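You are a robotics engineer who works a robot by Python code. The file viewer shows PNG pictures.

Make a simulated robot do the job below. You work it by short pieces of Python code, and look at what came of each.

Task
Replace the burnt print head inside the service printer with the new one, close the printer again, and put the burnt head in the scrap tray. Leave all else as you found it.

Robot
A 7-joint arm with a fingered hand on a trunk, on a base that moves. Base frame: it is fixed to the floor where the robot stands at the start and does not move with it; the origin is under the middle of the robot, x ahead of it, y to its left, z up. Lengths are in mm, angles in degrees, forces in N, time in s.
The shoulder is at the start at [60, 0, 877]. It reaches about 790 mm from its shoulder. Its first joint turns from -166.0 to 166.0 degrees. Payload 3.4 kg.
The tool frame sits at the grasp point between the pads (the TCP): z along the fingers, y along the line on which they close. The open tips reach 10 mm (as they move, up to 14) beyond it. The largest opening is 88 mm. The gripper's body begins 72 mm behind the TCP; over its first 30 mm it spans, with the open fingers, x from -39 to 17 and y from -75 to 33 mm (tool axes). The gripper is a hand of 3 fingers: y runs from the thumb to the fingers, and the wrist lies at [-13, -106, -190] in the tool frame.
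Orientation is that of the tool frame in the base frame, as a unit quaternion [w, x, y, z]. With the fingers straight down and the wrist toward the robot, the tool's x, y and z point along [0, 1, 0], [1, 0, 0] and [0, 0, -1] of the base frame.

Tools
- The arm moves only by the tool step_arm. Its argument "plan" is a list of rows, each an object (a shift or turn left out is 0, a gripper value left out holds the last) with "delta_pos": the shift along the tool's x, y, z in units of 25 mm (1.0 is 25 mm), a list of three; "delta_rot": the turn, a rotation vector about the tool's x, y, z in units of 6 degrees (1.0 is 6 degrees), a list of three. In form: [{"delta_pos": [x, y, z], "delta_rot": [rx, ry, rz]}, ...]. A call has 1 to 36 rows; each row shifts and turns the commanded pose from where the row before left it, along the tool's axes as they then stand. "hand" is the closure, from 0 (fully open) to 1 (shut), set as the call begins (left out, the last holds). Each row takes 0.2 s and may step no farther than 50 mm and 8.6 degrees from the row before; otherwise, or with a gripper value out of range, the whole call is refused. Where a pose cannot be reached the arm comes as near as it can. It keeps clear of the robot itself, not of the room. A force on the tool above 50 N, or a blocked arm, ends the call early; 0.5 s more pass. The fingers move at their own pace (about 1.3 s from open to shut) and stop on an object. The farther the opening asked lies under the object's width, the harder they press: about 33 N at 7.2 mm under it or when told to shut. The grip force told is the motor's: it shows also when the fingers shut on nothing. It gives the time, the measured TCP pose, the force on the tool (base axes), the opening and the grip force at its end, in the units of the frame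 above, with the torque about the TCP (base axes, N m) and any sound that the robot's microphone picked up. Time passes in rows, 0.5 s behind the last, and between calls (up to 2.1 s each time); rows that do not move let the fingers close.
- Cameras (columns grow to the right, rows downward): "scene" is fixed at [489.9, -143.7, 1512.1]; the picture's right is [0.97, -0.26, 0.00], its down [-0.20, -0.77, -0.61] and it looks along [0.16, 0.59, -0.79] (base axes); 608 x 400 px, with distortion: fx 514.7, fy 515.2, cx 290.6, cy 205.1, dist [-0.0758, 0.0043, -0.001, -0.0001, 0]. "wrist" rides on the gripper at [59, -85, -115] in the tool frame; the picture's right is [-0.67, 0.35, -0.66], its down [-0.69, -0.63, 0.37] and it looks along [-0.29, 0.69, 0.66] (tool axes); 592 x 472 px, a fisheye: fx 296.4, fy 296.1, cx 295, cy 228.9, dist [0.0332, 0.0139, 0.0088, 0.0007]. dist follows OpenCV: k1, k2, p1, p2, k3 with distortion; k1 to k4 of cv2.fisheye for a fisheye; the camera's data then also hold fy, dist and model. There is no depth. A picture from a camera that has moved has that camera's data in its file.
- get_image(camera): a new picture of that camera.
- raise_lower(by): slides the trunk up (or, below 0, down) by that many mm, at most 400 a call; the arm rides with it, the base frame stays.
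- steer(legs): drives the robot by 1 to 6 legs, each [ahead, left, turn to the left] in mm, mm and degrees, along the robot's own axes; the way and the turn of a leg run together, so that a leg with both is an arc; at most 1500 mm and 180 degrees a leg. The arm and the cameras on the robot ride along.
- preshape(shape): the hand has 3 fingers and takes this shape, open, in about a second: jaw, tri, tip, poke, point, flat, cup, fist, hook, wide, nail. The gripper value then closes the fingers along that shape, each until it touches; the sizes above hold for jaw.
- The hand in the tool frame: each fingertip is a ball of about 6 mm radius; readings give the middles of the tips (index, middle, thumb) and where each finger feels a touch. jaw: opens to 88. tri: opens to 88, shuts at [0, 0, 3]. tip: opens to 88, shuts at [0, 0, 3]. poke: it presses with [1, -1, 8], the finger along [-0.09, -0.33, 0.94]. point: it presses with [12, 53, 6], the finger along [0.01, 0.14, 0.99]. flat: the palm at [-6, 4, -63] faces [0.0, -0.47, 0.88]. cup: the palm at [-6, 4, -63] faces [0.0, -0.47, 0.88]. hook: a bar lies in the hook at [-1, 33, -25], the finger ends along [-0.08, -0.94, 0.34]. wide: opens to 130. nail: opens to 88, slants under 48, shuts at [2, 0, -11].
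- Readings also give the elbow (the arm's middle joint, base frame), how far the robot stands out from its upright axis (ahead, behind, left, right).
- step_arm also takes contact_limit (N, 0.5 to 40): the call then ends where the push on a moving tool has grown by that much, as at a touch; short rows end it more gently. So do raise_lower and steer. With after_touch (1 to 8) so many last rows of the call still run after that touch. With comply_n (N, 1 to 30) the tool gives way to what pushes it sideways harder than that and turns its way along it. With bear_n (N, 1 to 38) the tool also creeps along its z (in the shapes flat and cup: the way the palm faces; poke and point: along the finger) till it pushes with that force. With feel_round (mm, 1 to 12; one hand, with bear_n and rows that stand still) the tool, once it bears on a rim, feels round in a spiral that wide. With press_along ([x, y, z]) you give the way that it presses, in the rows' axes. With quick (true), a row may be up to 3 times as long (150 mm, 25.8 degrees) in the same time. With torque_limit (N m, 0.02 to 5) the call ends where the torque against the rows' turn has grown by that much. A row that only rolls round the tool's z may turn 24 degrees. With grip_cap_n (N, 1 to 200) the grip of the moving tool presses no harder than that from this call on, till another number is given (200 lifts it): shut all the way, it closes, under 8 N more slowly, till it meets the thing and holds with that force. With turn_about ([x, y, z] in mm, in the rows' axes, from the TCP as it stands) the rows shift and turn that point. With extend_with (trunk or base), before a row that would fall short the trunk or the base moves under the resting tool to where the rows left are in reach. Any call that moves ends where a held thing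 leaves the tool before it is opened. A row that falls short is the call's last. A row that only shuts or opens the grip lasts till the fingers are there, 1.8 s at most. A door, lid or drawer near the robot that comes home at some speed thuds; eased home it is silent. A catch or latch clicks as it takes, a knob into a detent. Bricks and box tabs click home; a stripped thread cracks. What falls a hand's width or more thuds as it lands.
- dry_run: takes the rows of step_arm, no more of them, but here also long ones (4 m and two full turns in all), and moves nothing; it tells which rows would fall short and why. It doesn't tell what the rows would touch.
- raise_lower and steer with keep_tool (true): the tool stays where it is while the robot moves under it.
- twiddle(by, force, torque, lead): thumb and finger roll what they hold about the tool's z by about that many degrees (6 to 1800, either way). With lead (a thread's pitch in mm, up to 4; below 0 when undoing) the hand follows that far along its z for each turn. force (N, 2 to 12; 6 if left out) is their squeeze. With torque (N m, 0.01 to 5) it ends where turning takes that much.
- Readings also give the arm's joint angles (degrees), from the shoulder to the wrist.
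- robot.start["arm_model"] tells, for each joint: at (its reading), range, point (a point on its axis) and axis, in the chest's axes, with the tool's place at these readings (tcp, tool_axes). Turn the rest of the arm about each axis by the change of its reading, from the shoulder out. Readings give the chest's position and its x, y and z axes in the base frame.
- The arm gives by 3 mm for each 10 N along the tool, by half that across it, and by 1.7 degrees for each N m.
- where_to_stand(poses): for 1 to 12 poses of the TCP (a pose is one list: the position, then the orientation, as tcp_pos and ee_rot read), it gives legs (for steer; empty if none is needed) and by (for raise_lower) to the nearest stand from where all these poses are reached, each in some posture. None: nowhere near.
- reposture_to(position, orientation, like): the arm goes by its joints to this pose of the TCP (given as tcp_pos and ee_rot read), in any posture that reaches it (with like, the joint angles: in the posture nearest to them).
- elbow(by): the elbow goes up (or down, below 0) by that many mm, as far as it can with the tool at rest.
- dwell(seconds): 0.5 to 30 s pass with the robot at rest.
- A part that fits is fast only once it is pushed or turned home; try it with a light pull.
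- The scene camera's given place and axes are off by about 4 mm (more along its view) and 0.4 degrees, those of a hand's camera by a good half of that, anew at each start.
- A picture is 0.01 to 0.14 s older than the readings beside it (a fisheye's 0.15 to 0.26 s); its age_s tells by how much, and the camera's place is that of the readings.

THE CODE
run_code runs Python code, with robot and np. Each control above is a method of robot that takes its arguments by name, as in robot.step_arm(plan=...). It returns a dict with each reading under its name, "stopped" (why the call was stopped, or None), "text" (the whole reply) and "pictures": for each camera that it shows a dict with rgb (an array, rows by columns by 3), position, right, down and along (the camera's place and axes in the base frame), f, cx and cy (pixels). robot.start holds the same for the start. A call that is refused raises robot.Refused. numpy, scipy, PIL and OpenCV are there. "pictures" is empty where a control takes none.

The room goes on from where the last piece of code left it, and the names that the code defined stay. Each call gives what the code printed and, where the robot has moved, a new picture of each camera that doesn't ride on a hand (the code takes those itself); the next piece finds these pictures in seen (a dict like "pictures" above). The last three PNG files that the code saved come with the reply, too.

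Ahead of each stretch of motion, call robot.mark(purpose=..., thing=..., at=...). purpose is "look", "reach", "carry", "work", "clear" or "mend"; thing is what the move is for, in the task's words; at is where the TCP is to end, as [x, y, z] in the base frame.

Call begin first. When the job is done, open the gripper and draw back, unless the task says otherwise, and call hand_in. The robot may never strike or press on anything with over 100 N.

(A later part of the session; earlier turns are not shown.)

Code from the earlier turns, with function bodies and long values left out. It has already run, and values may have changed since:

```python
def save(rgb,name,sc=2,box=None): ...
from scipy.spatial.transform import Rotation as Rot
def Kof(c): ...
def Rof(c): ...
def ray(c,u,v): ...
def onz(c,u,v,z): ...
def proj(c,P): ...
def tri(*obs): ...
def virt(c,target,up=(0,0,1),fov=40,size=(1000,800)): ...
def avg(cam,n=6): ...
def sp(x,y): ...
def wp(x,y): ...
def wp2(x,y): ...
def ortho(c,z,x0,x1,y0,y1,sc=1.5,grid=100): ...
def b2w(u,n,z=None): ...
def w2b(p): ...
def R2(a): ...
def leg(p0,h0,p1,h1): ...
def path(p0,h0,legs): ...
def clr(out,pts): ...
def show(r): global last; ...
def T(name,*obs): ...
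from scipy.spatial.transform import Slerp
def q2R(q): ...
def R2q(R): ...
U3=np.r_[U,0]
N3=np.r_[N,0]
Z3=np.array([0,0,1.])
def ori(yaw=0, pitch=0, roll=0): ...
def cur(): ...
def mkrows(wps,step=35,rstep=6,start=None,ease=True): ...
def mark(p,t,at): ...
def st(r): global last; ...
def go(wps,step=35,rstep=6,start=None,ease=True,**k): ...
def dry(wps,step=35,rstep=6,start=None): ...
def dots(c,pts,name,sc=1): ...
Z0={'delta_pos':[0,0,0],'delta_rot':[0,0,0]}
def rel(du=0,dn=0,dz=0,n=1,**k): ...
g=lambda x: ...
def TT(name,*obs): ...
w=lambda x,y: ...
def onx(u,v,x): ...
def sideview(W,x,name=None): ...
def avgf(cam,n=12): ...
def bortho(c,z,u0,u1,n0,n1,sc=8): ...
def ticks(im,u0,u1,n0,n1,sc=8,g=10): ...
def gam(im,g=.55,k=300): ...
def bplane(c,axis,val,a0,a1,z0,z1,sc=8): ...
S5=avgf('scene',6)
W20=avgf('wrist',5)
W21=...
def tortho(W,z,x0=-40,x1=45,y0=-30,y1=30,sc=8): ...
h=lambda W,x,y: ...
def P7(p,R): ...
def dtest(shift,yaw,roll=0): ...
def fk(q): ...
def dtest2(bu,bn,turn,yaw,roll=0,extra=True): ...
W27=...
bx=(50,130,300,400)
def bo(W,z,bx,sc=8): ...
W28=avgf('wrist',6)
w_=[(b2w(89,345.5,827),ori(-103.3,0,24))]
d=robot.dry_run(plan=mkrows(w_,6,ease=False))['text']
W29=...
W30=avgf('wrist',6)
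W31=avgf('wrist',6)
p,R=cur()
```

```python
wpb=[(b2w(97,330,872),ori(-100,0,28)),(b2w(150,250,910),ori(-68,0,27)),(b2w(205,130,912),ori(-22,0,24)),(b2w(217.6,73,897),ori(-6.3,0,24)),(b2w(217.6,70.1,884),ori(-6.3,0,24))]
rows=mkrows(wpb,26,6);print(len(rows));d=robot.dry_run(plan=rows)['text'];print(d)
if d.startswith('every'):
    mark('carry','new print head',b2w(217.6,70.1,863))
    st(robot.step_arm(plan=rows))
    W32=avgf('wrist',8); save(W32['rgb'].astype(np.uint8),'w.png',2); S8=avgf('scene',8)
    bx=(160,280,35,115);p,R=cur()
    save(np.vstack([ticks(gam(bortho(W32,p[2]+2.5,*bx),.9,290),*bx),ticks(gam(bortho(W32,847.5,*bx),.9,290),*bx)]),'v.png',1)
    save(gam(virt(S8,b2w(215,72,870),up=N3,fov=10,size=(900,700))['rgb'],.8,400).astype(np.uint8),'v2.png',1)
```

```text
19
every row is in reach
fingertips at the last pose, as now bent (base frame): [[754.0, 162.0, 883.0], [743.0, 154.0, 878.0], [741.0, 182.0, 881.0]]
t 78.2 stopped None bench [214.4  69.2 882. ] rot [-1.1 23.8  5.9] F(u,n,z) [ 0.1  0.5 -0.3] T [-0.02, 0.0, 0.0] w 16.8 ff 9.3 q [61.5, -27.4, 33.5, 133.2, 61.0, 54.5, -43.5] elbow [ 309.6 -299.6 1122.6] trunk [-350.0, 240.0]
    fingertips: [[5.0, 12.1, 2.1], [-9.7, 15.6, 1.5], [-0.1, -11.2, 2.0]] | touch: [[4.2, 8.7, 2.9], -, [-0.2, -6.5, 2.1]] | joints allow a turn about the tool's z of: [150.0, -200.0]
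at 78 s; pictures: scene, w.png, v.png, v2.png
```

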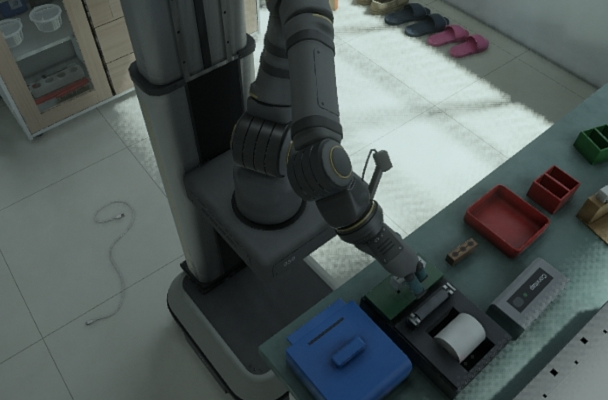

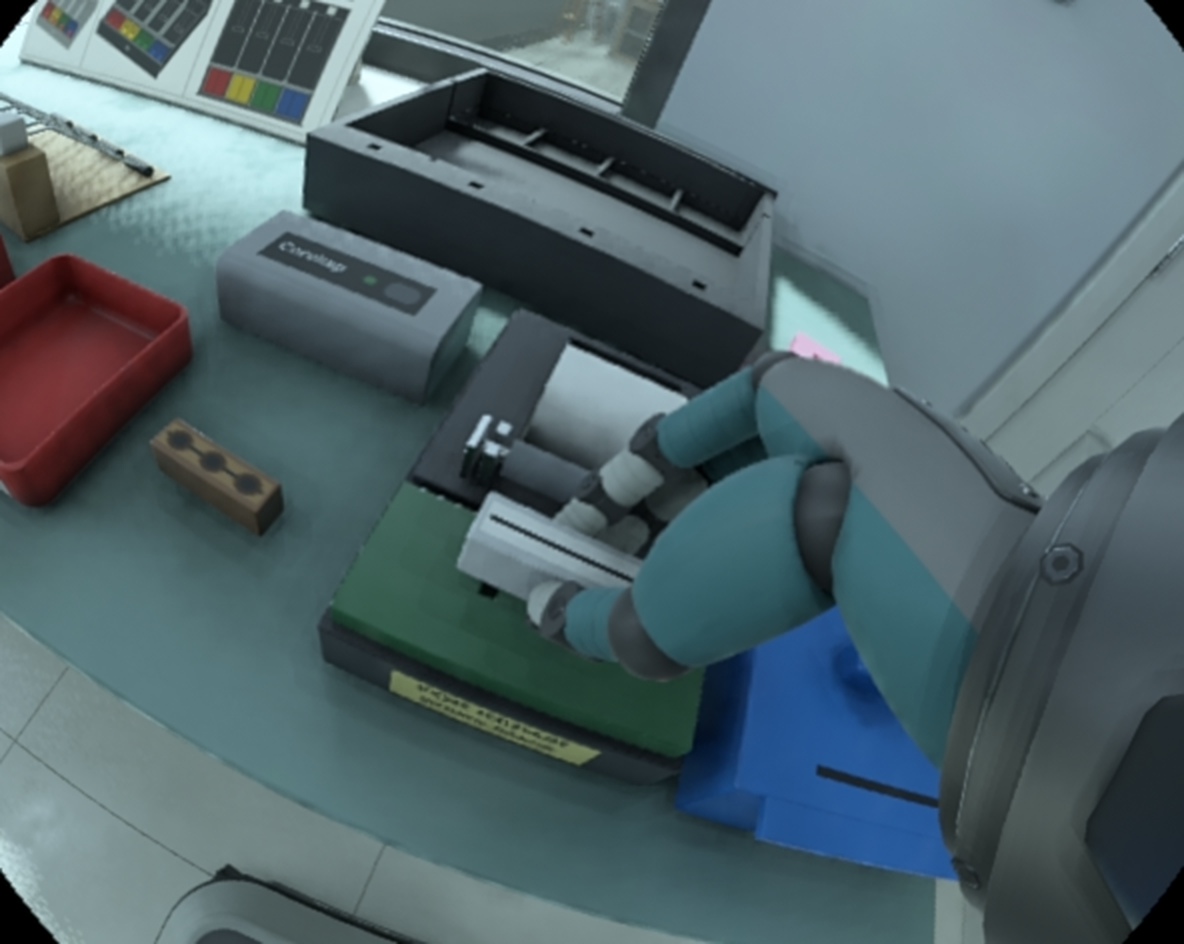

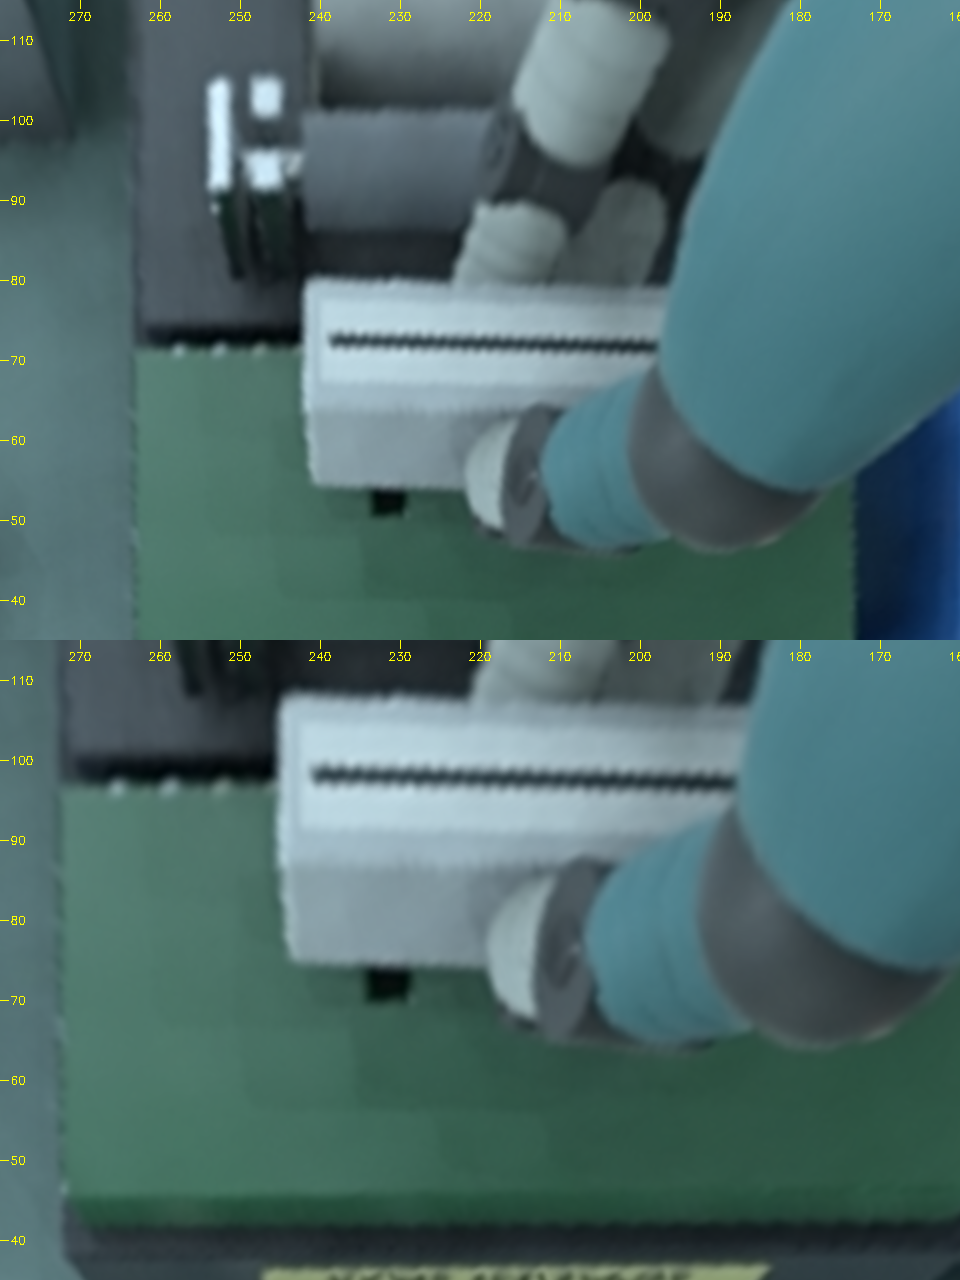

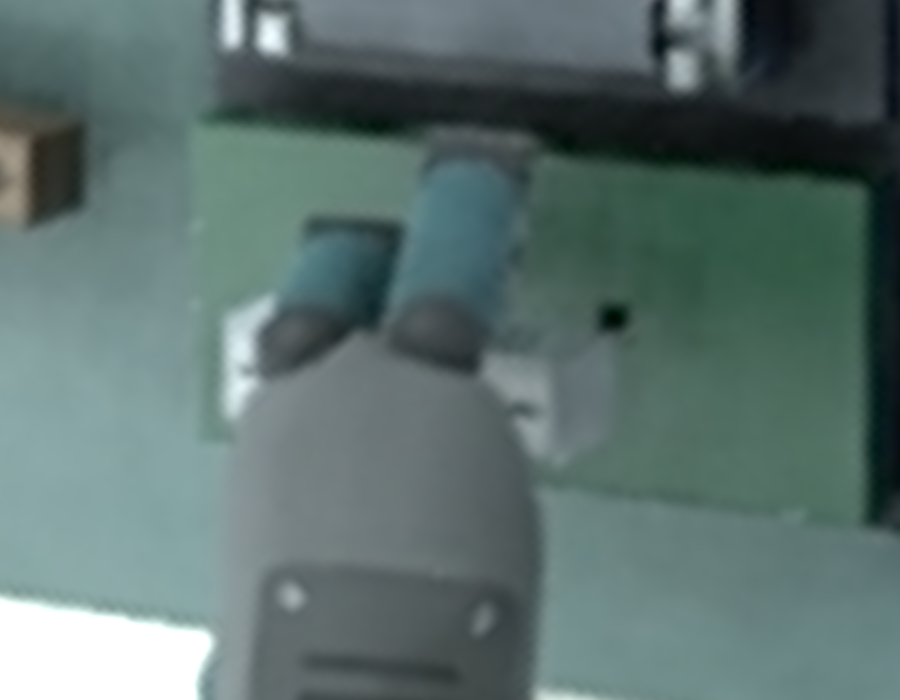

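```python
print(w2b(W32['position']),w2b(W21['position']),w2b(W20['position']))
bx=(175,280,35,105)
zt=cur()[0][2]+2.5
def oo(W,z,k=330): return ticks(gam(bortho(W,z,*bx),.8,k),*bx)
save(np.vstack([np.hstack([oo(W21,865),oo(W21,847.5)]),np.hstack([oo(W32,zt,290),oo(W32,zt-17.5,290)])]),'v.png',1)
save(np.vstack([np.hstack([oo(S5,865,450),oo(S5,847.5,450)]),np.hstack([oo(S8,zt,400),oo(S8,zt-17.5,400)])]),'v2.png',1)
```

```text
[ 231.4  -15.6 1011.4] [275.8 -12.7 973.5] [277.3 -13.  992.1]
at 78 s; pictures: v.png, v2.png
```

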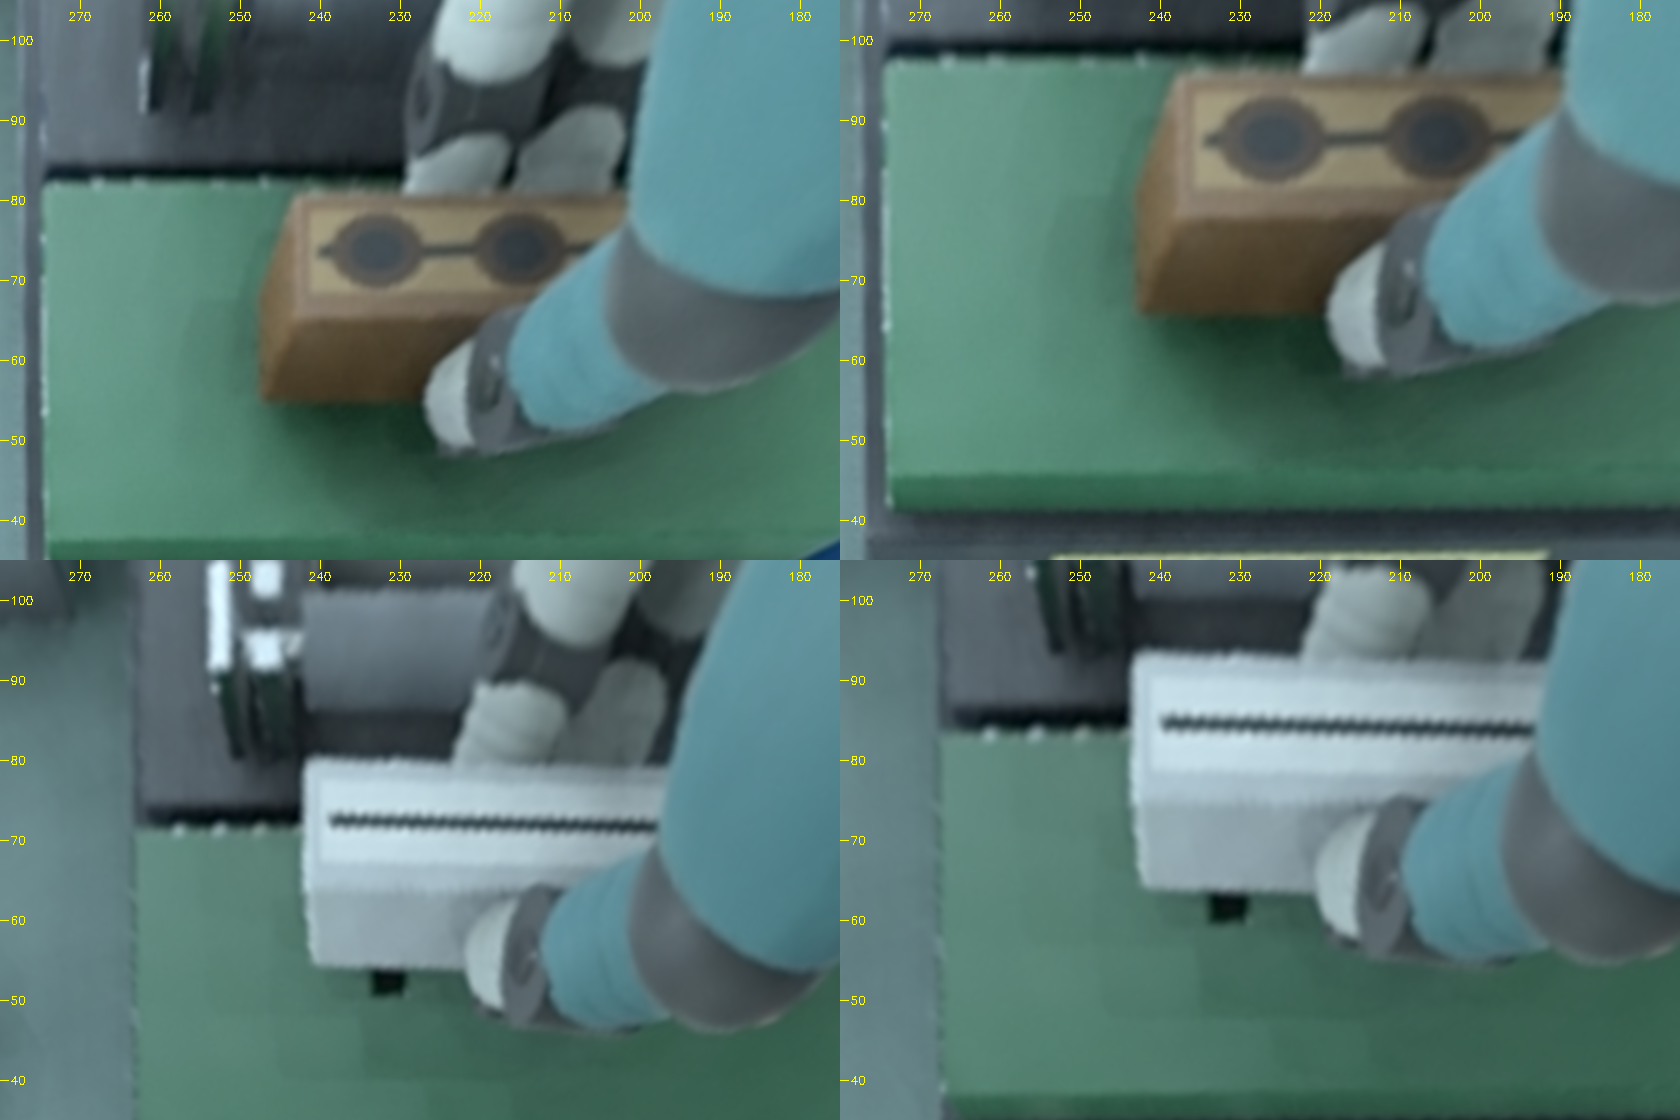

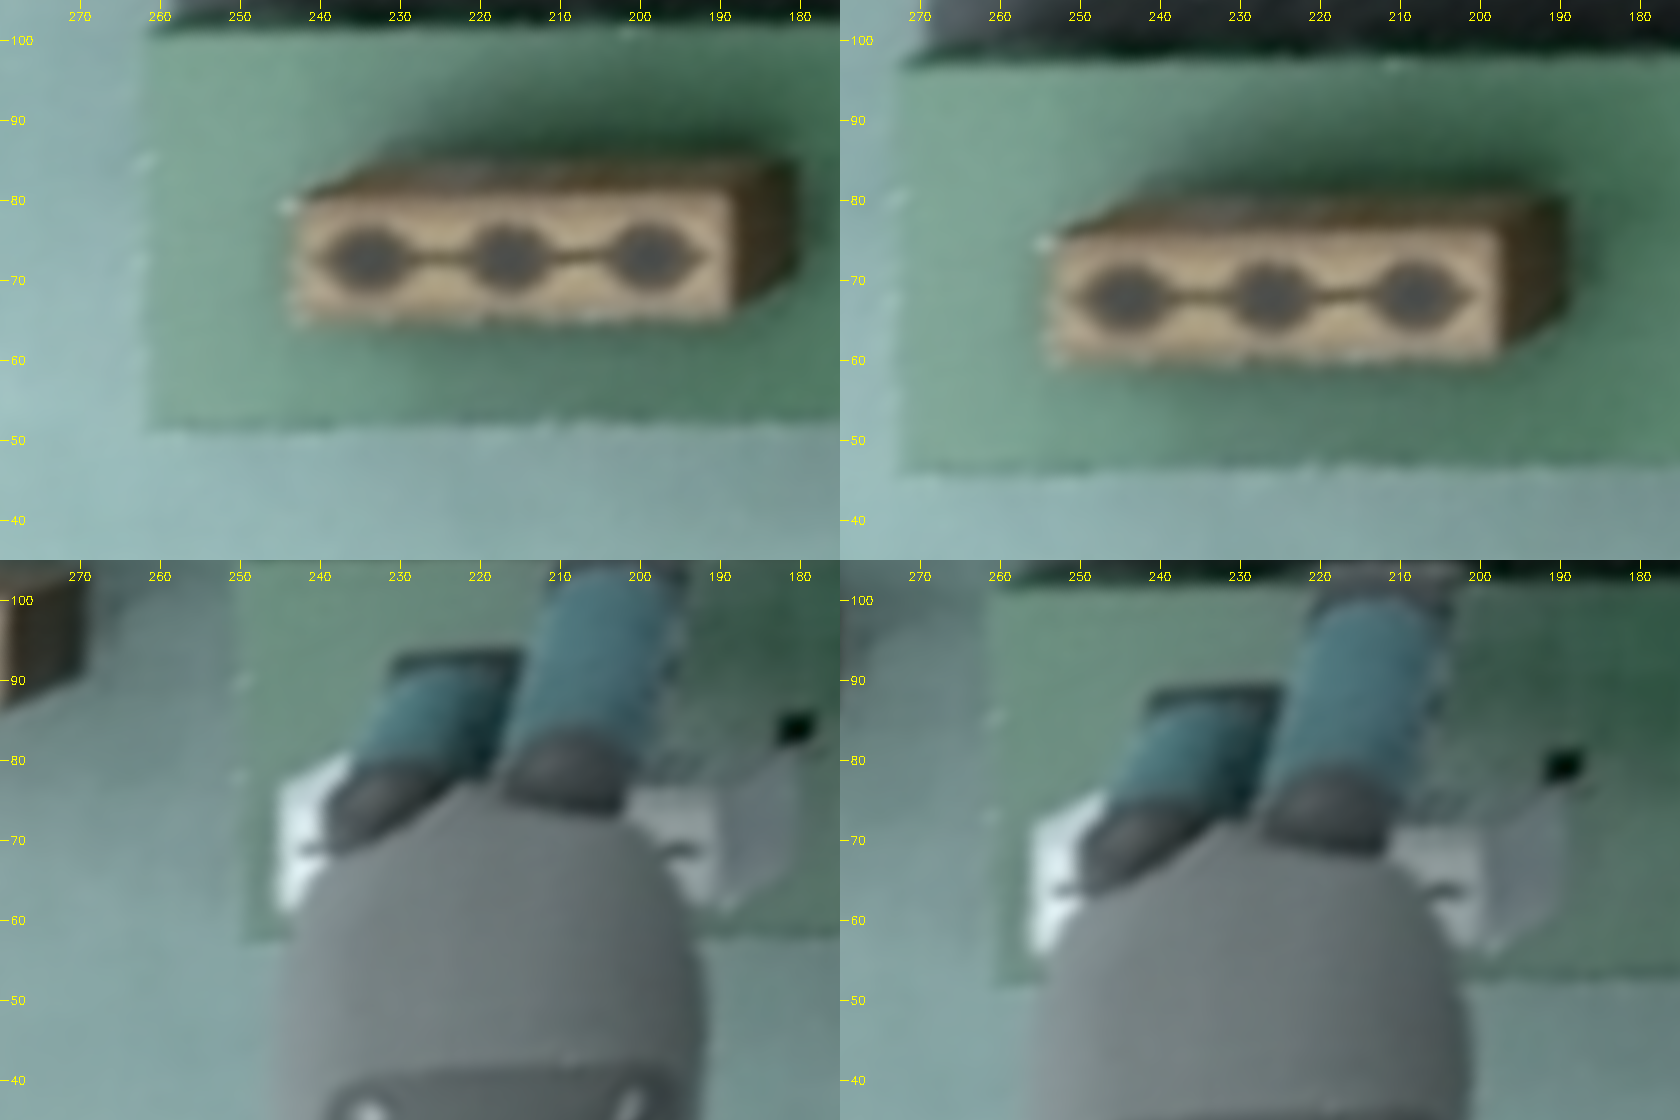

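```python
def relr(du=0,dn=0,dz=0,yaw=0,n=1,pitch=0,roll=0,**k):
    p,R=cur(); R1=Rot.from_rotvec(np.radians(yaw*Z3+pitch*U3*-1+roll*N3))*R
    rows=[];pp,RR=p,R;sl=Slerp([0,1],Rot.concatenate([R,R1]))
    for i in range(1,n+1):
        pn=p+(du*U3+dn*N3+dz*Z3)*i/n;Rn=sl(i/n)
        rows.append({'delta_pos':[float(x) for x in RR.inv().apply(pn-pp)/25],'delta_rot':[float(x) for x in (RR.inv()*Rn).as_rotvec(degrees=True)/6]});pp,RR=pn,Rn
    return st(robot.step_arm(plan=rows,**k))
relr(0,3.3,-9.5,1.0,n=3)
def chk():
    global Wc,Sc
    Wc=avgf('wrist',8);Sc=avgf('scene',8);zt=cur()[0][2]+5
    save(np.vstack([np.hstack([oo(Wc,zt,290),oo(Wc,847.5,290)]),np.hstack([oo(Sc,zt,400),oo(S5,865,450)])]),'v.png',1)
chk()
```

```text
t 79.3 stopped None bench [215.8  71.9 874. ] rot [-1.2 24.2  5.2] F(u,n,z) [ 0.5 -0.1  0.2] T [0.02, 0.02, 0.04] w 15.0 ff 9.2 q [60.9, -25.5, 34.1, 133.7, 62.0, 52.7, -45.5] elbow [ 300.9 -295.  1123. ] trunk [-350.0, 240.0]
    fingertips: [[5.2, 11.6, 2.5], [-9.7, 15.6, 1.5], [-0.3, -12.3, 1.8]] | touch: [[3.7, 7.3, 3.5], -, [0.1, -7.9, 1.5]] | joints allow a turn about the tool's z of: [160.0, -200.0]
at 79 s; pictures: scene, v.png
```

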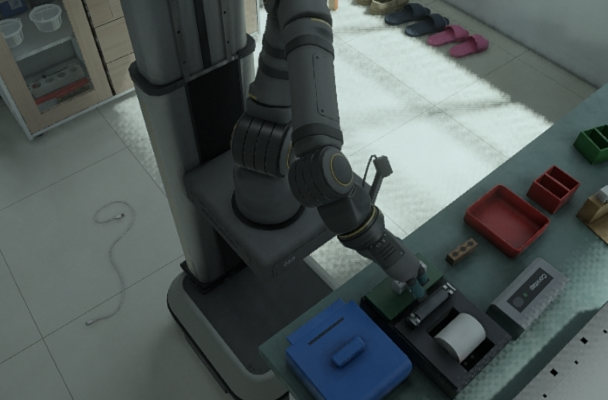

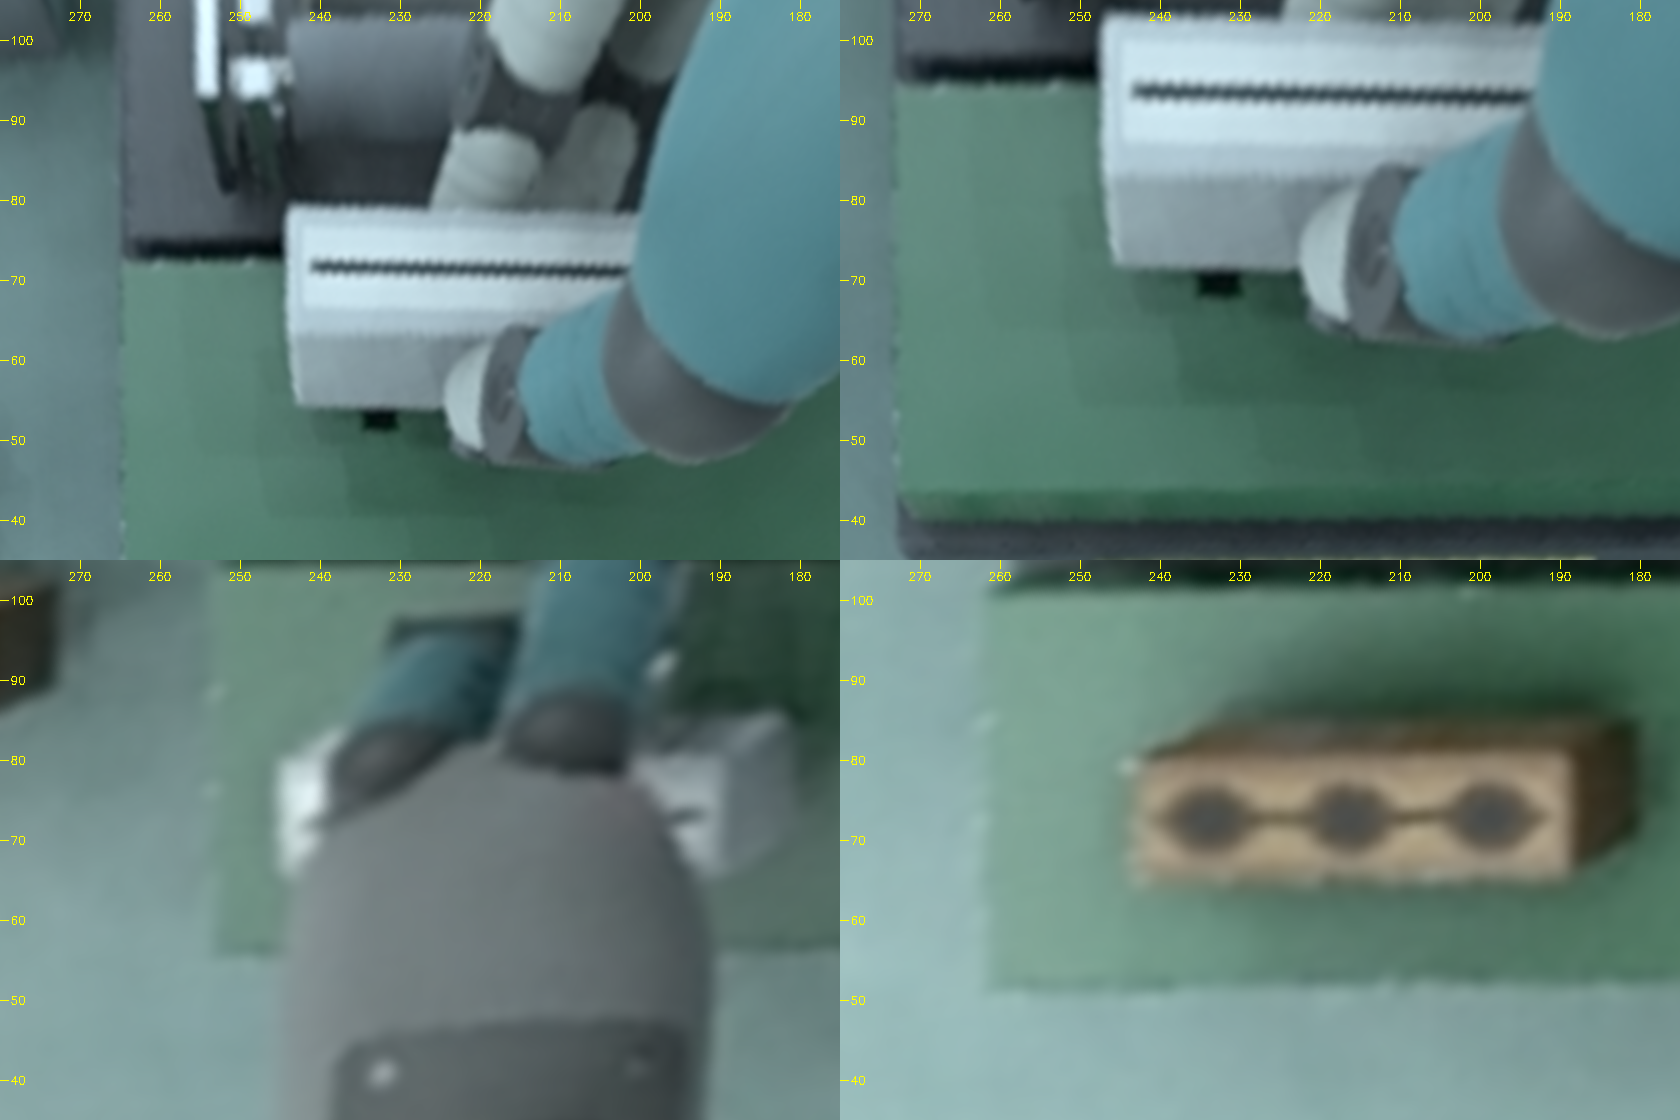

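```python
def relpath(segs,**k):
    p,R=cur();rows=[];pp,RR=p,R
    for du,dn,dz,yaw,pitch,roll,n in segs:
        R1=Rot.from_rotvec(np.radians(yaw*Z3-pitch*U3+roll*N3))*RR;sl=Slerp([0,1],Rot.concatenate([RR,R1]));p0=pp
        for i in range(1,n+1):
            pn=p0+(du*U3+dn*N3+dz*Z3)*i/n;Rn=sl(i/n)
            rows.append({'delta_pos':[float(x) for x in RR.inv().apply(pn-pp)/25],'delta_rot':[float(x) for x in (RR.inv()*Rn).as_rotvec(degrees=True)/6]});pp,RR=pn,Rn
    return st(robot.step_arm(plan=rows,**k))
mark('work','new print head',b2w(214.5,72,860))
relpath([(-1.4,0,-1.5,0,0,-1.5,2),(0,0,-12,0,0,0,8)],contact_limit=3.5)
chk()
```

```text
t 81.3 stopped stopped in row 8: the force on the tool changed by as much as was asked; the commanded pose now lies on the row's line, as far along as the tool got bench [214.9  70.7 868.3] rot [-1.4 22.8  5.2] F(u,n,z) [ 0.5 -0.8  0.1] T [0.02, -0.01, 0.0] w 14.9 ff 9.1 q [60.6, -25.5, 34.3, 134.6, 61.9, 51.0, -46.5] elbow [ 302.5 -296.4 1124.9] trunk [-350.0, 240.0]
    fingertips: [[5.2, 11.6, 2.5], [-9.7, 15.6, 1.5], [-0.2, -11.8, 2.1]] | touch: [[4.3, 7.7, 3.0], -, [-0.3, -8.2, 3.5]] | joints allow a turn about the tool's z of: [170.0, -200.0] | stopped in row 8: the force on the tool changed by as much as was asked; the commanded pose now lies on the row's line, as far along as the tool got
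at 81 s; pictures: scene, v.png
```

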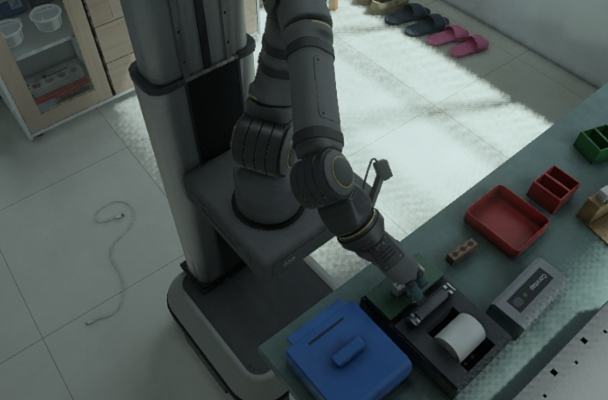

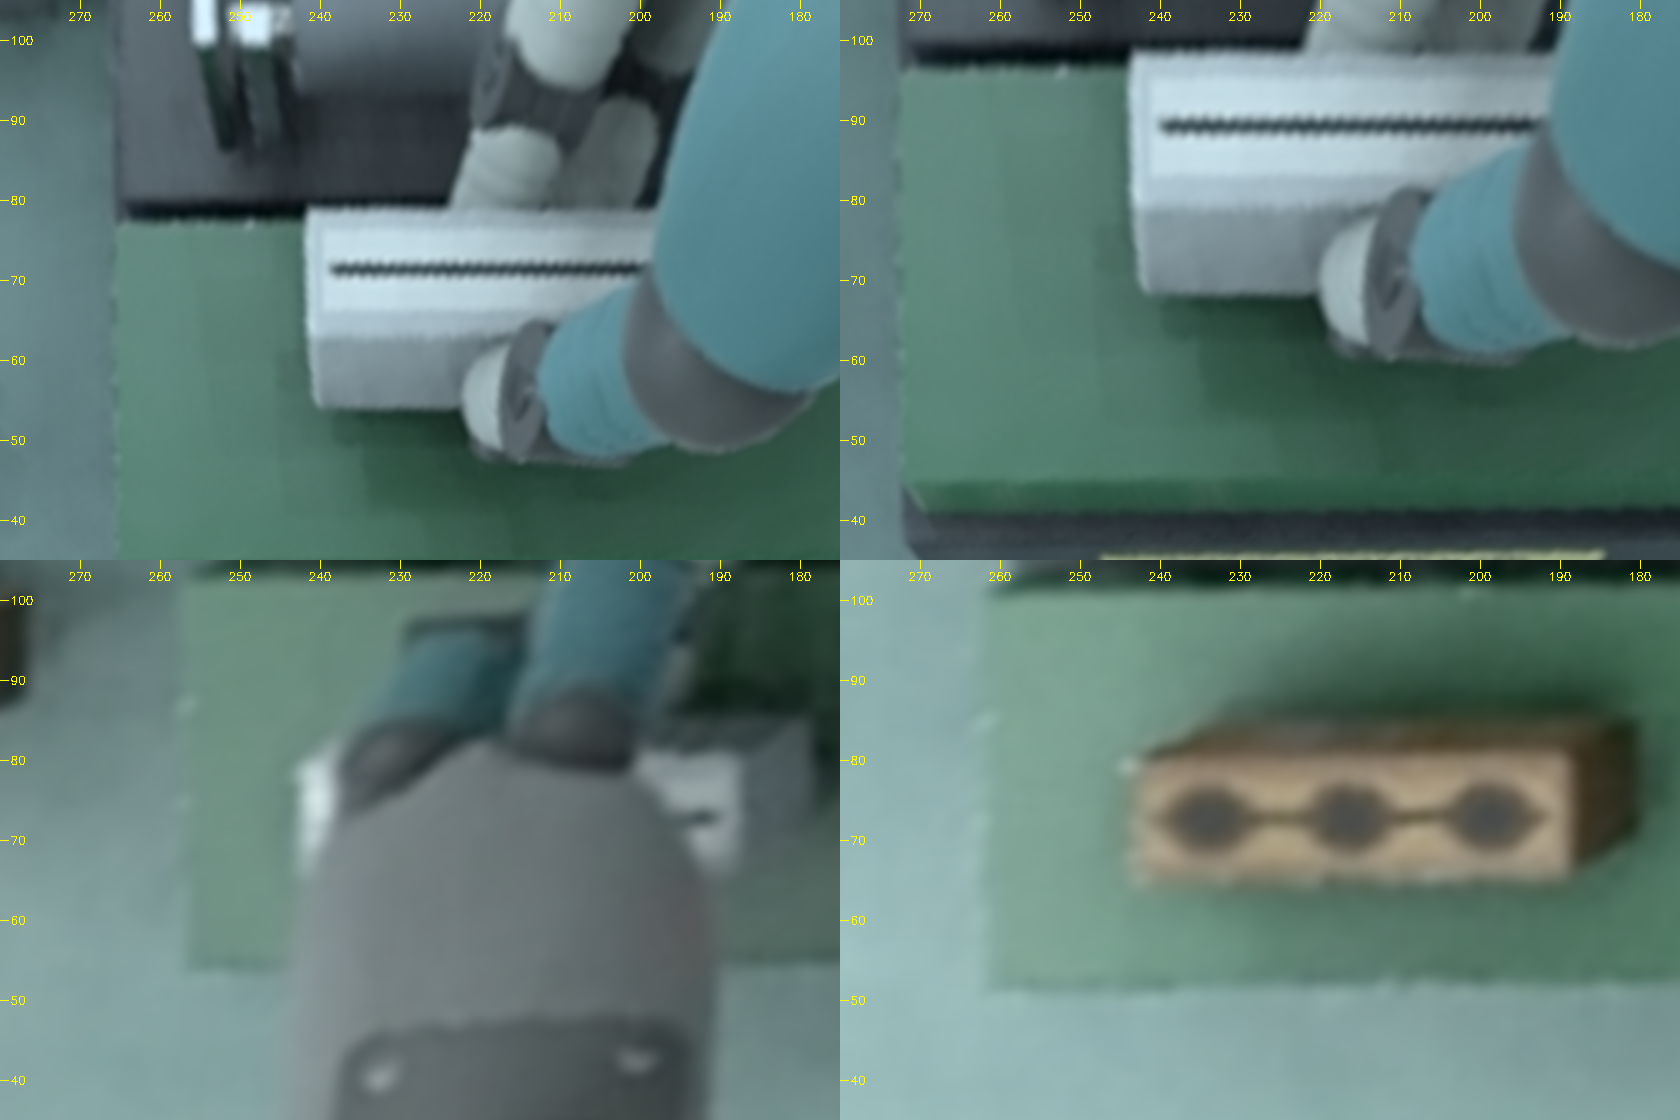

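```python
relpath([(0,0,-9,0,0,0,9)],contact_limit=8)
chk()
```

```text
t 83.6 stopped None bench [215.6  70.  862. ] rot [-1.6 22.7  5.2] F(u,n,z) [ 0.8 -0.5  6.7] T [0.04, -0.03, 0.01] w 15.0 ff 9.2 q [60.2, -25.0, 34.3, 135.3, 62.6, 49.9, -47.6] elbow [ 297.2 -294.7 1123.3] trunk [-350.0, 240.0]
    fingertips: [[5.2, 11.6, 2.5], [-9.7, 15.6, 1.5], [-0.2, -11.8, 2.1]] | touch: [[5.1, 7.8, 3.0], -, [0.0, -8.0, 2.5]] | joints allow a turn about the tool's z of: [180.0, -200.0]
at 84 s; pictures: scene, v.png
```

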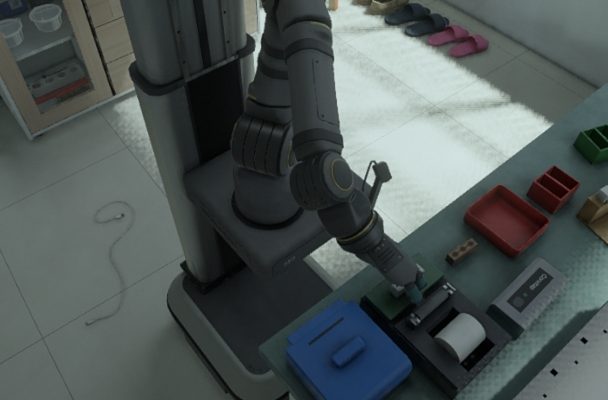

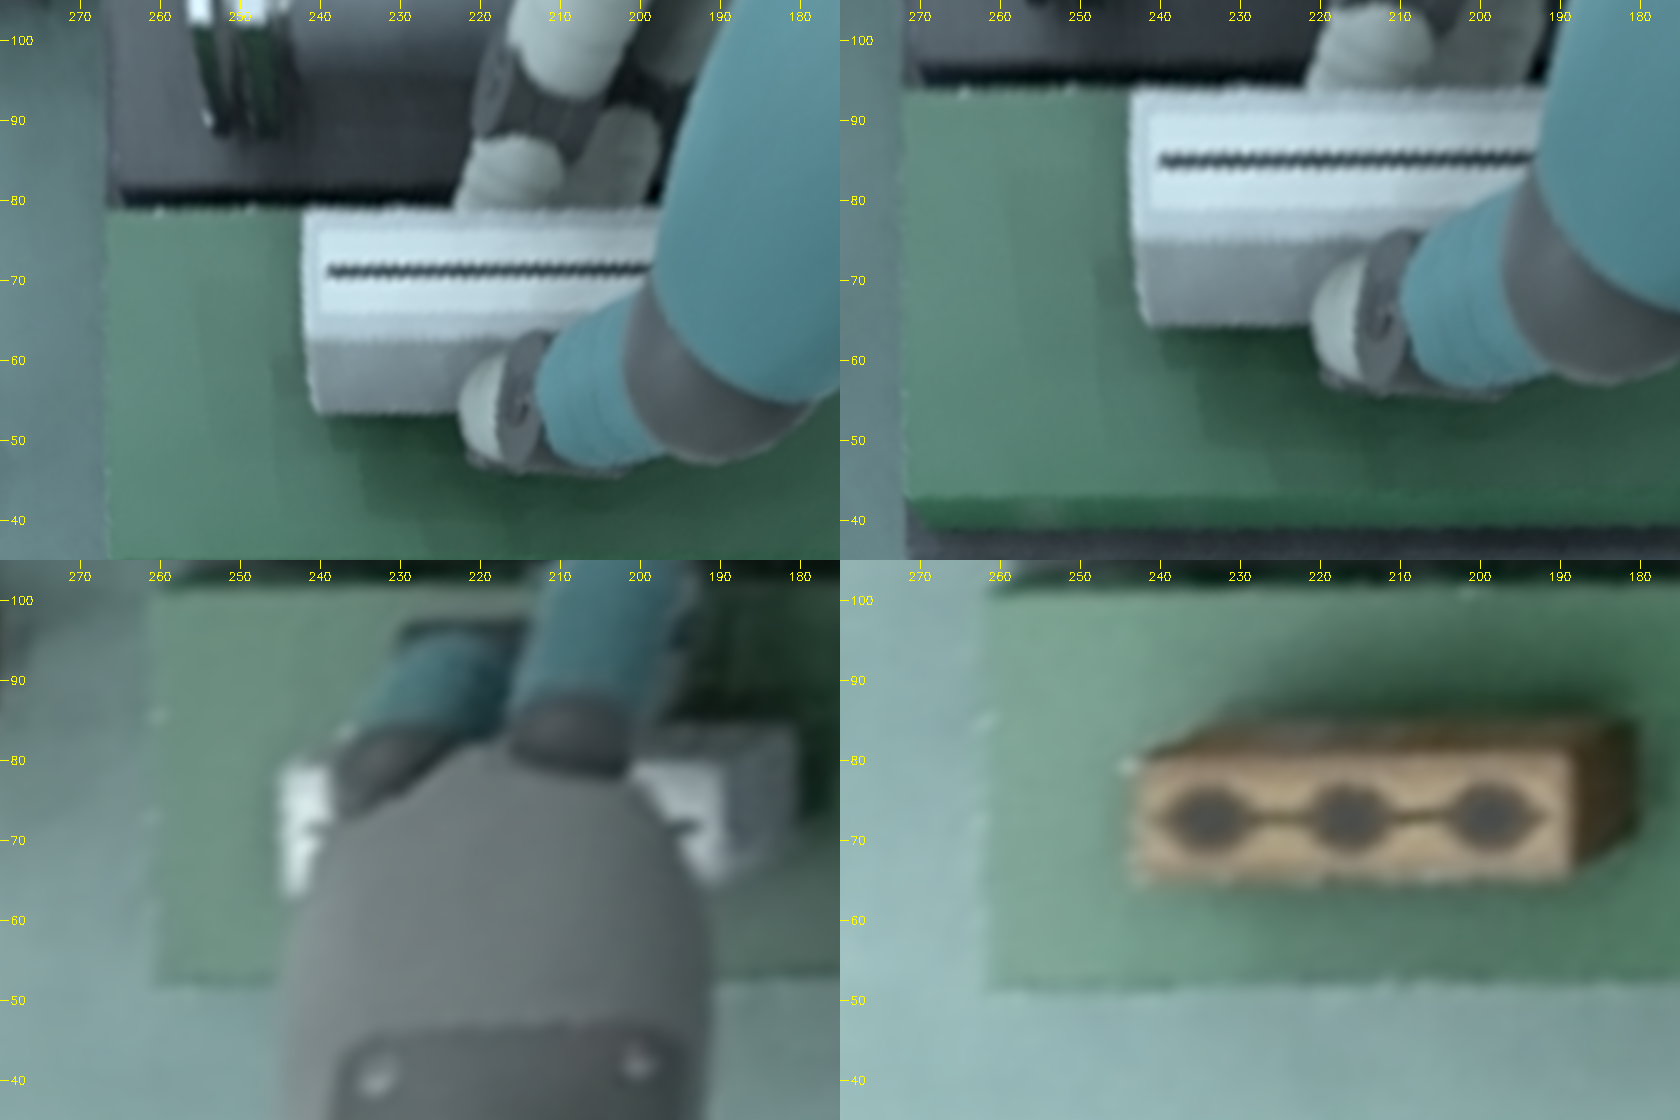

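```python
relpath([(0,0,0,0,0,0,1),(0,0,-6,0,0,0,6)],contact_limit=12,grip_cap_n=18)
chk()
```

```text
t 85.7 stopped None bench [214.   72.1 858.5] rot [-1.7 22.6  5.5] F(u,n,z) [-2.3 -1.9 10.1] T [0.09, 0.0, -0.16] w 12.7 ff 18.3 q [60.1, -24.3, 34.4, 135.8, 62.9, 48.8, -48.2] elbow [ 297.3 -297.2 1125.6] trunk [-350.0, 240.0]
    fingertips: [[11.9, 7.7, 3.0], [-8.9, 13.3, 1.2], [1.6, -13.3, 2.8]] | touch: [[11.5, 5.9, 3.4], [-10.2, 8.9, 4.8], [2.8, -9.3, 2.8]] | joints allow a turn about the tool's z of: [180.0, -200.0]
at 86 s; pictures: scene, v.png
```

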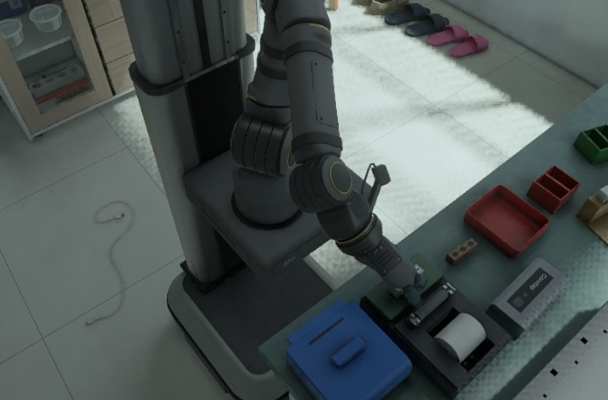

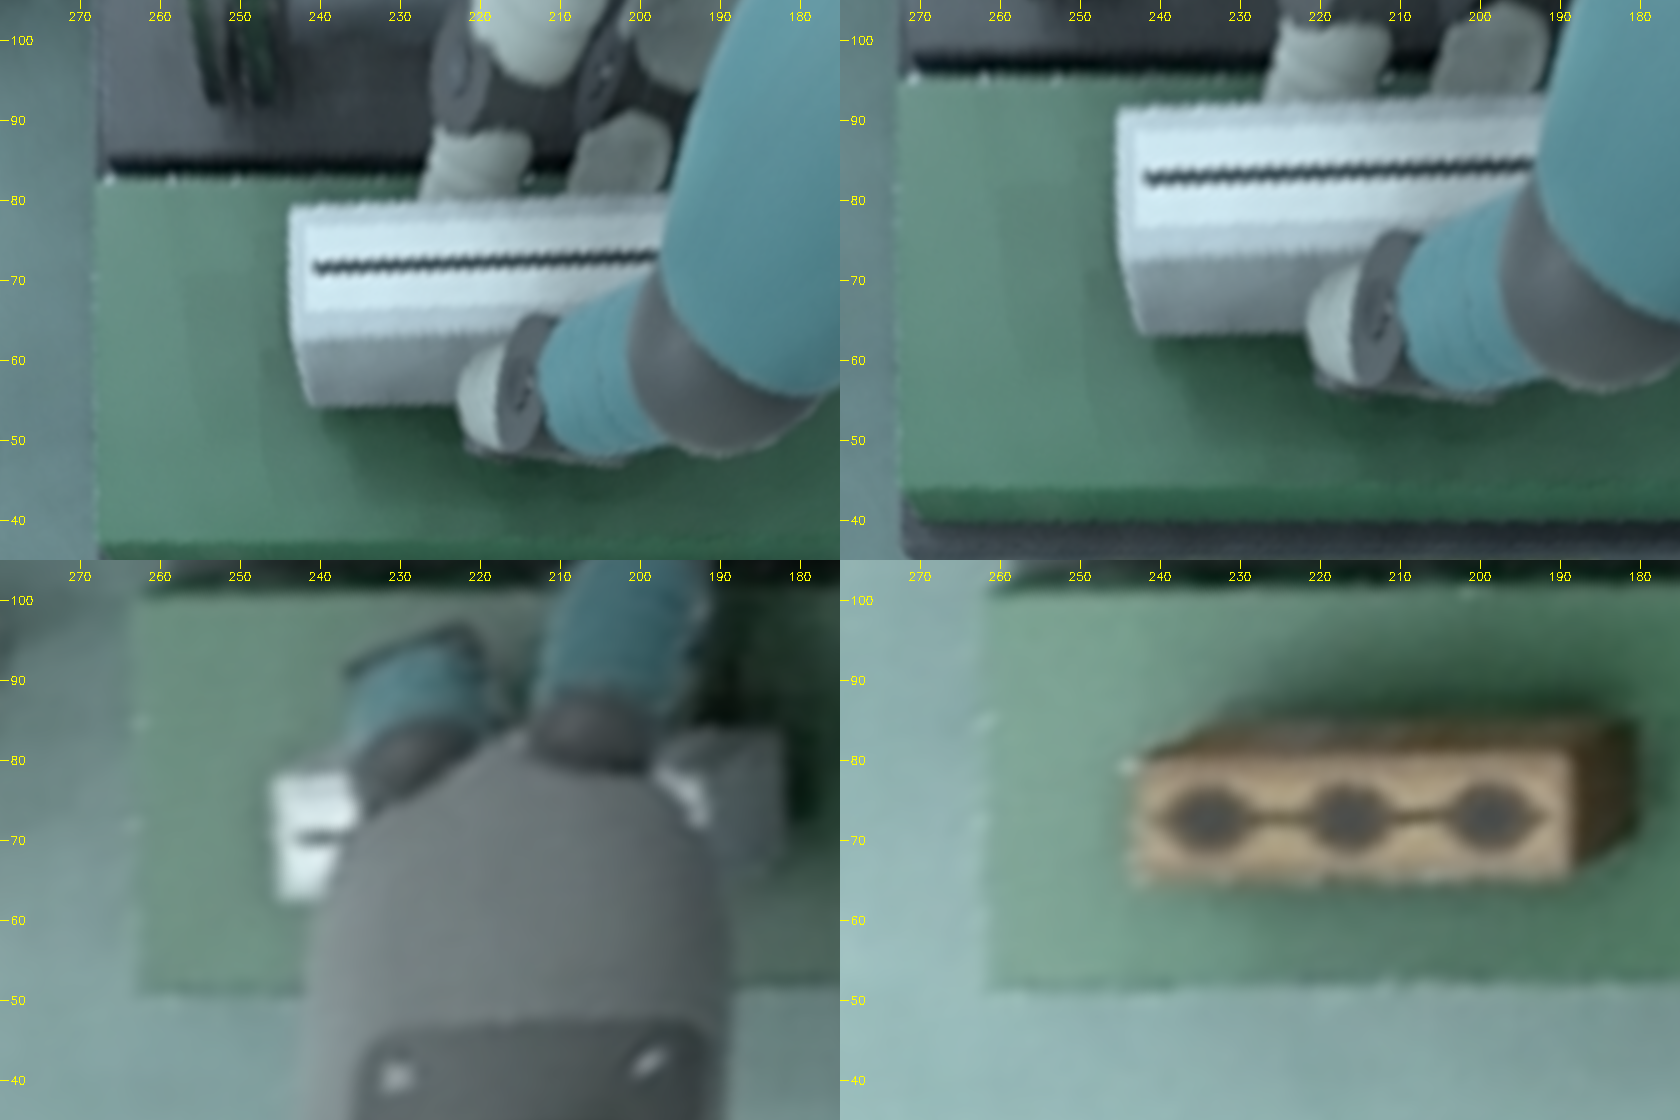

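```python
mark('clear','new print head',b2w(212,72,895))
relpath([(0,0,4,0,0,0,1)],hand=0.6)
go([(b2w(213.5,72,878),ori(-4,0,17)),(b2w(212,72,895),ori(0,0,0))],step=10,rstep=6)
W33=avgf('wrist',8);S9=avgf('scene',8)
mark('reach','new print head',b2w(212,73,873))
st(robot.preshape(shape='poke'))
W34=avgf('wrist',4); save(W34['rgb'].astype(np.uint8),'w.png',2)
save(np.vstack([np.hstack([oo(W33,865,290),oo(W33,847.5,290)]),np.hstack([oo(S9,865,400),oo(S5,865,450)])]),'v.png',1)
```

```text
t 86.5 stopped None bench [214.8  73.  857.9] rot [-1.5 22.7  5.3] F(u,n,z) [-0.5 -1.1  2.5] T [-0.07, 0.01, -0.01] w 17.0 ff 0.2 q [60.0, -24.2, 34.5, 135.7, 62.8, 48.9, -48.1] elbow [ 297.7 -293.4 1126.7] trunk [-350.0, 240.0]
    fingertips: [[13.0, 11.3, 3.3], [-8.9, 14.0, 0.0], [2.0, -15.4, 2.8]] | touch: [-, [-11.6, 10.8, 5.9], [-0.7, -15.3, 8.3]] | joints allow a turn about the tool's z of: [180.0, -200.0]
t 88.4 stopped None bench [212.1  71.6 894.4] rot [ 0.1 -0.1 -0.5] F(u,n,z) [-0.3  0.5 -0.1] T [0.02, 0.0, -0.01] w 36.0 ff 0.0 q [62.6, -35.8, 41.6, 128.4, 46.6, 50.5, -40.8] elbow [ 344.5 -308.8 1104.8] trunk [-350.0, 240.0]
    fingertips: [[5.3, 24.6, 4.1], [-8.6, 24.2, 4.2], [-0.1, -24.1, 2.0]] | joints allow a turn about the tool's z of: [0.0, -160.0]
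t 90.0 stopped None bench [212.1  71.5 894.3] rot [ 0.2 -0.1 -0.5] F(u,n,z) [-0.5 -0.2  0.4] T [0.01, 0.0, -0.02] w 0.0 ff 0.0 q [62.6, -35.9, 41.6, 128.4, 46.6, 50.5, -40.8] elbow [ 344.5 -308.8 1104.8] trunk [-350.0, 240.0]
    fingertips: [[1.2, 5.3, 3.6], [-7.5, -2.8, -34.4], [9.8, 1.6, -31.9]]
at 90 s; pictures: scene, w.png, v.png
```

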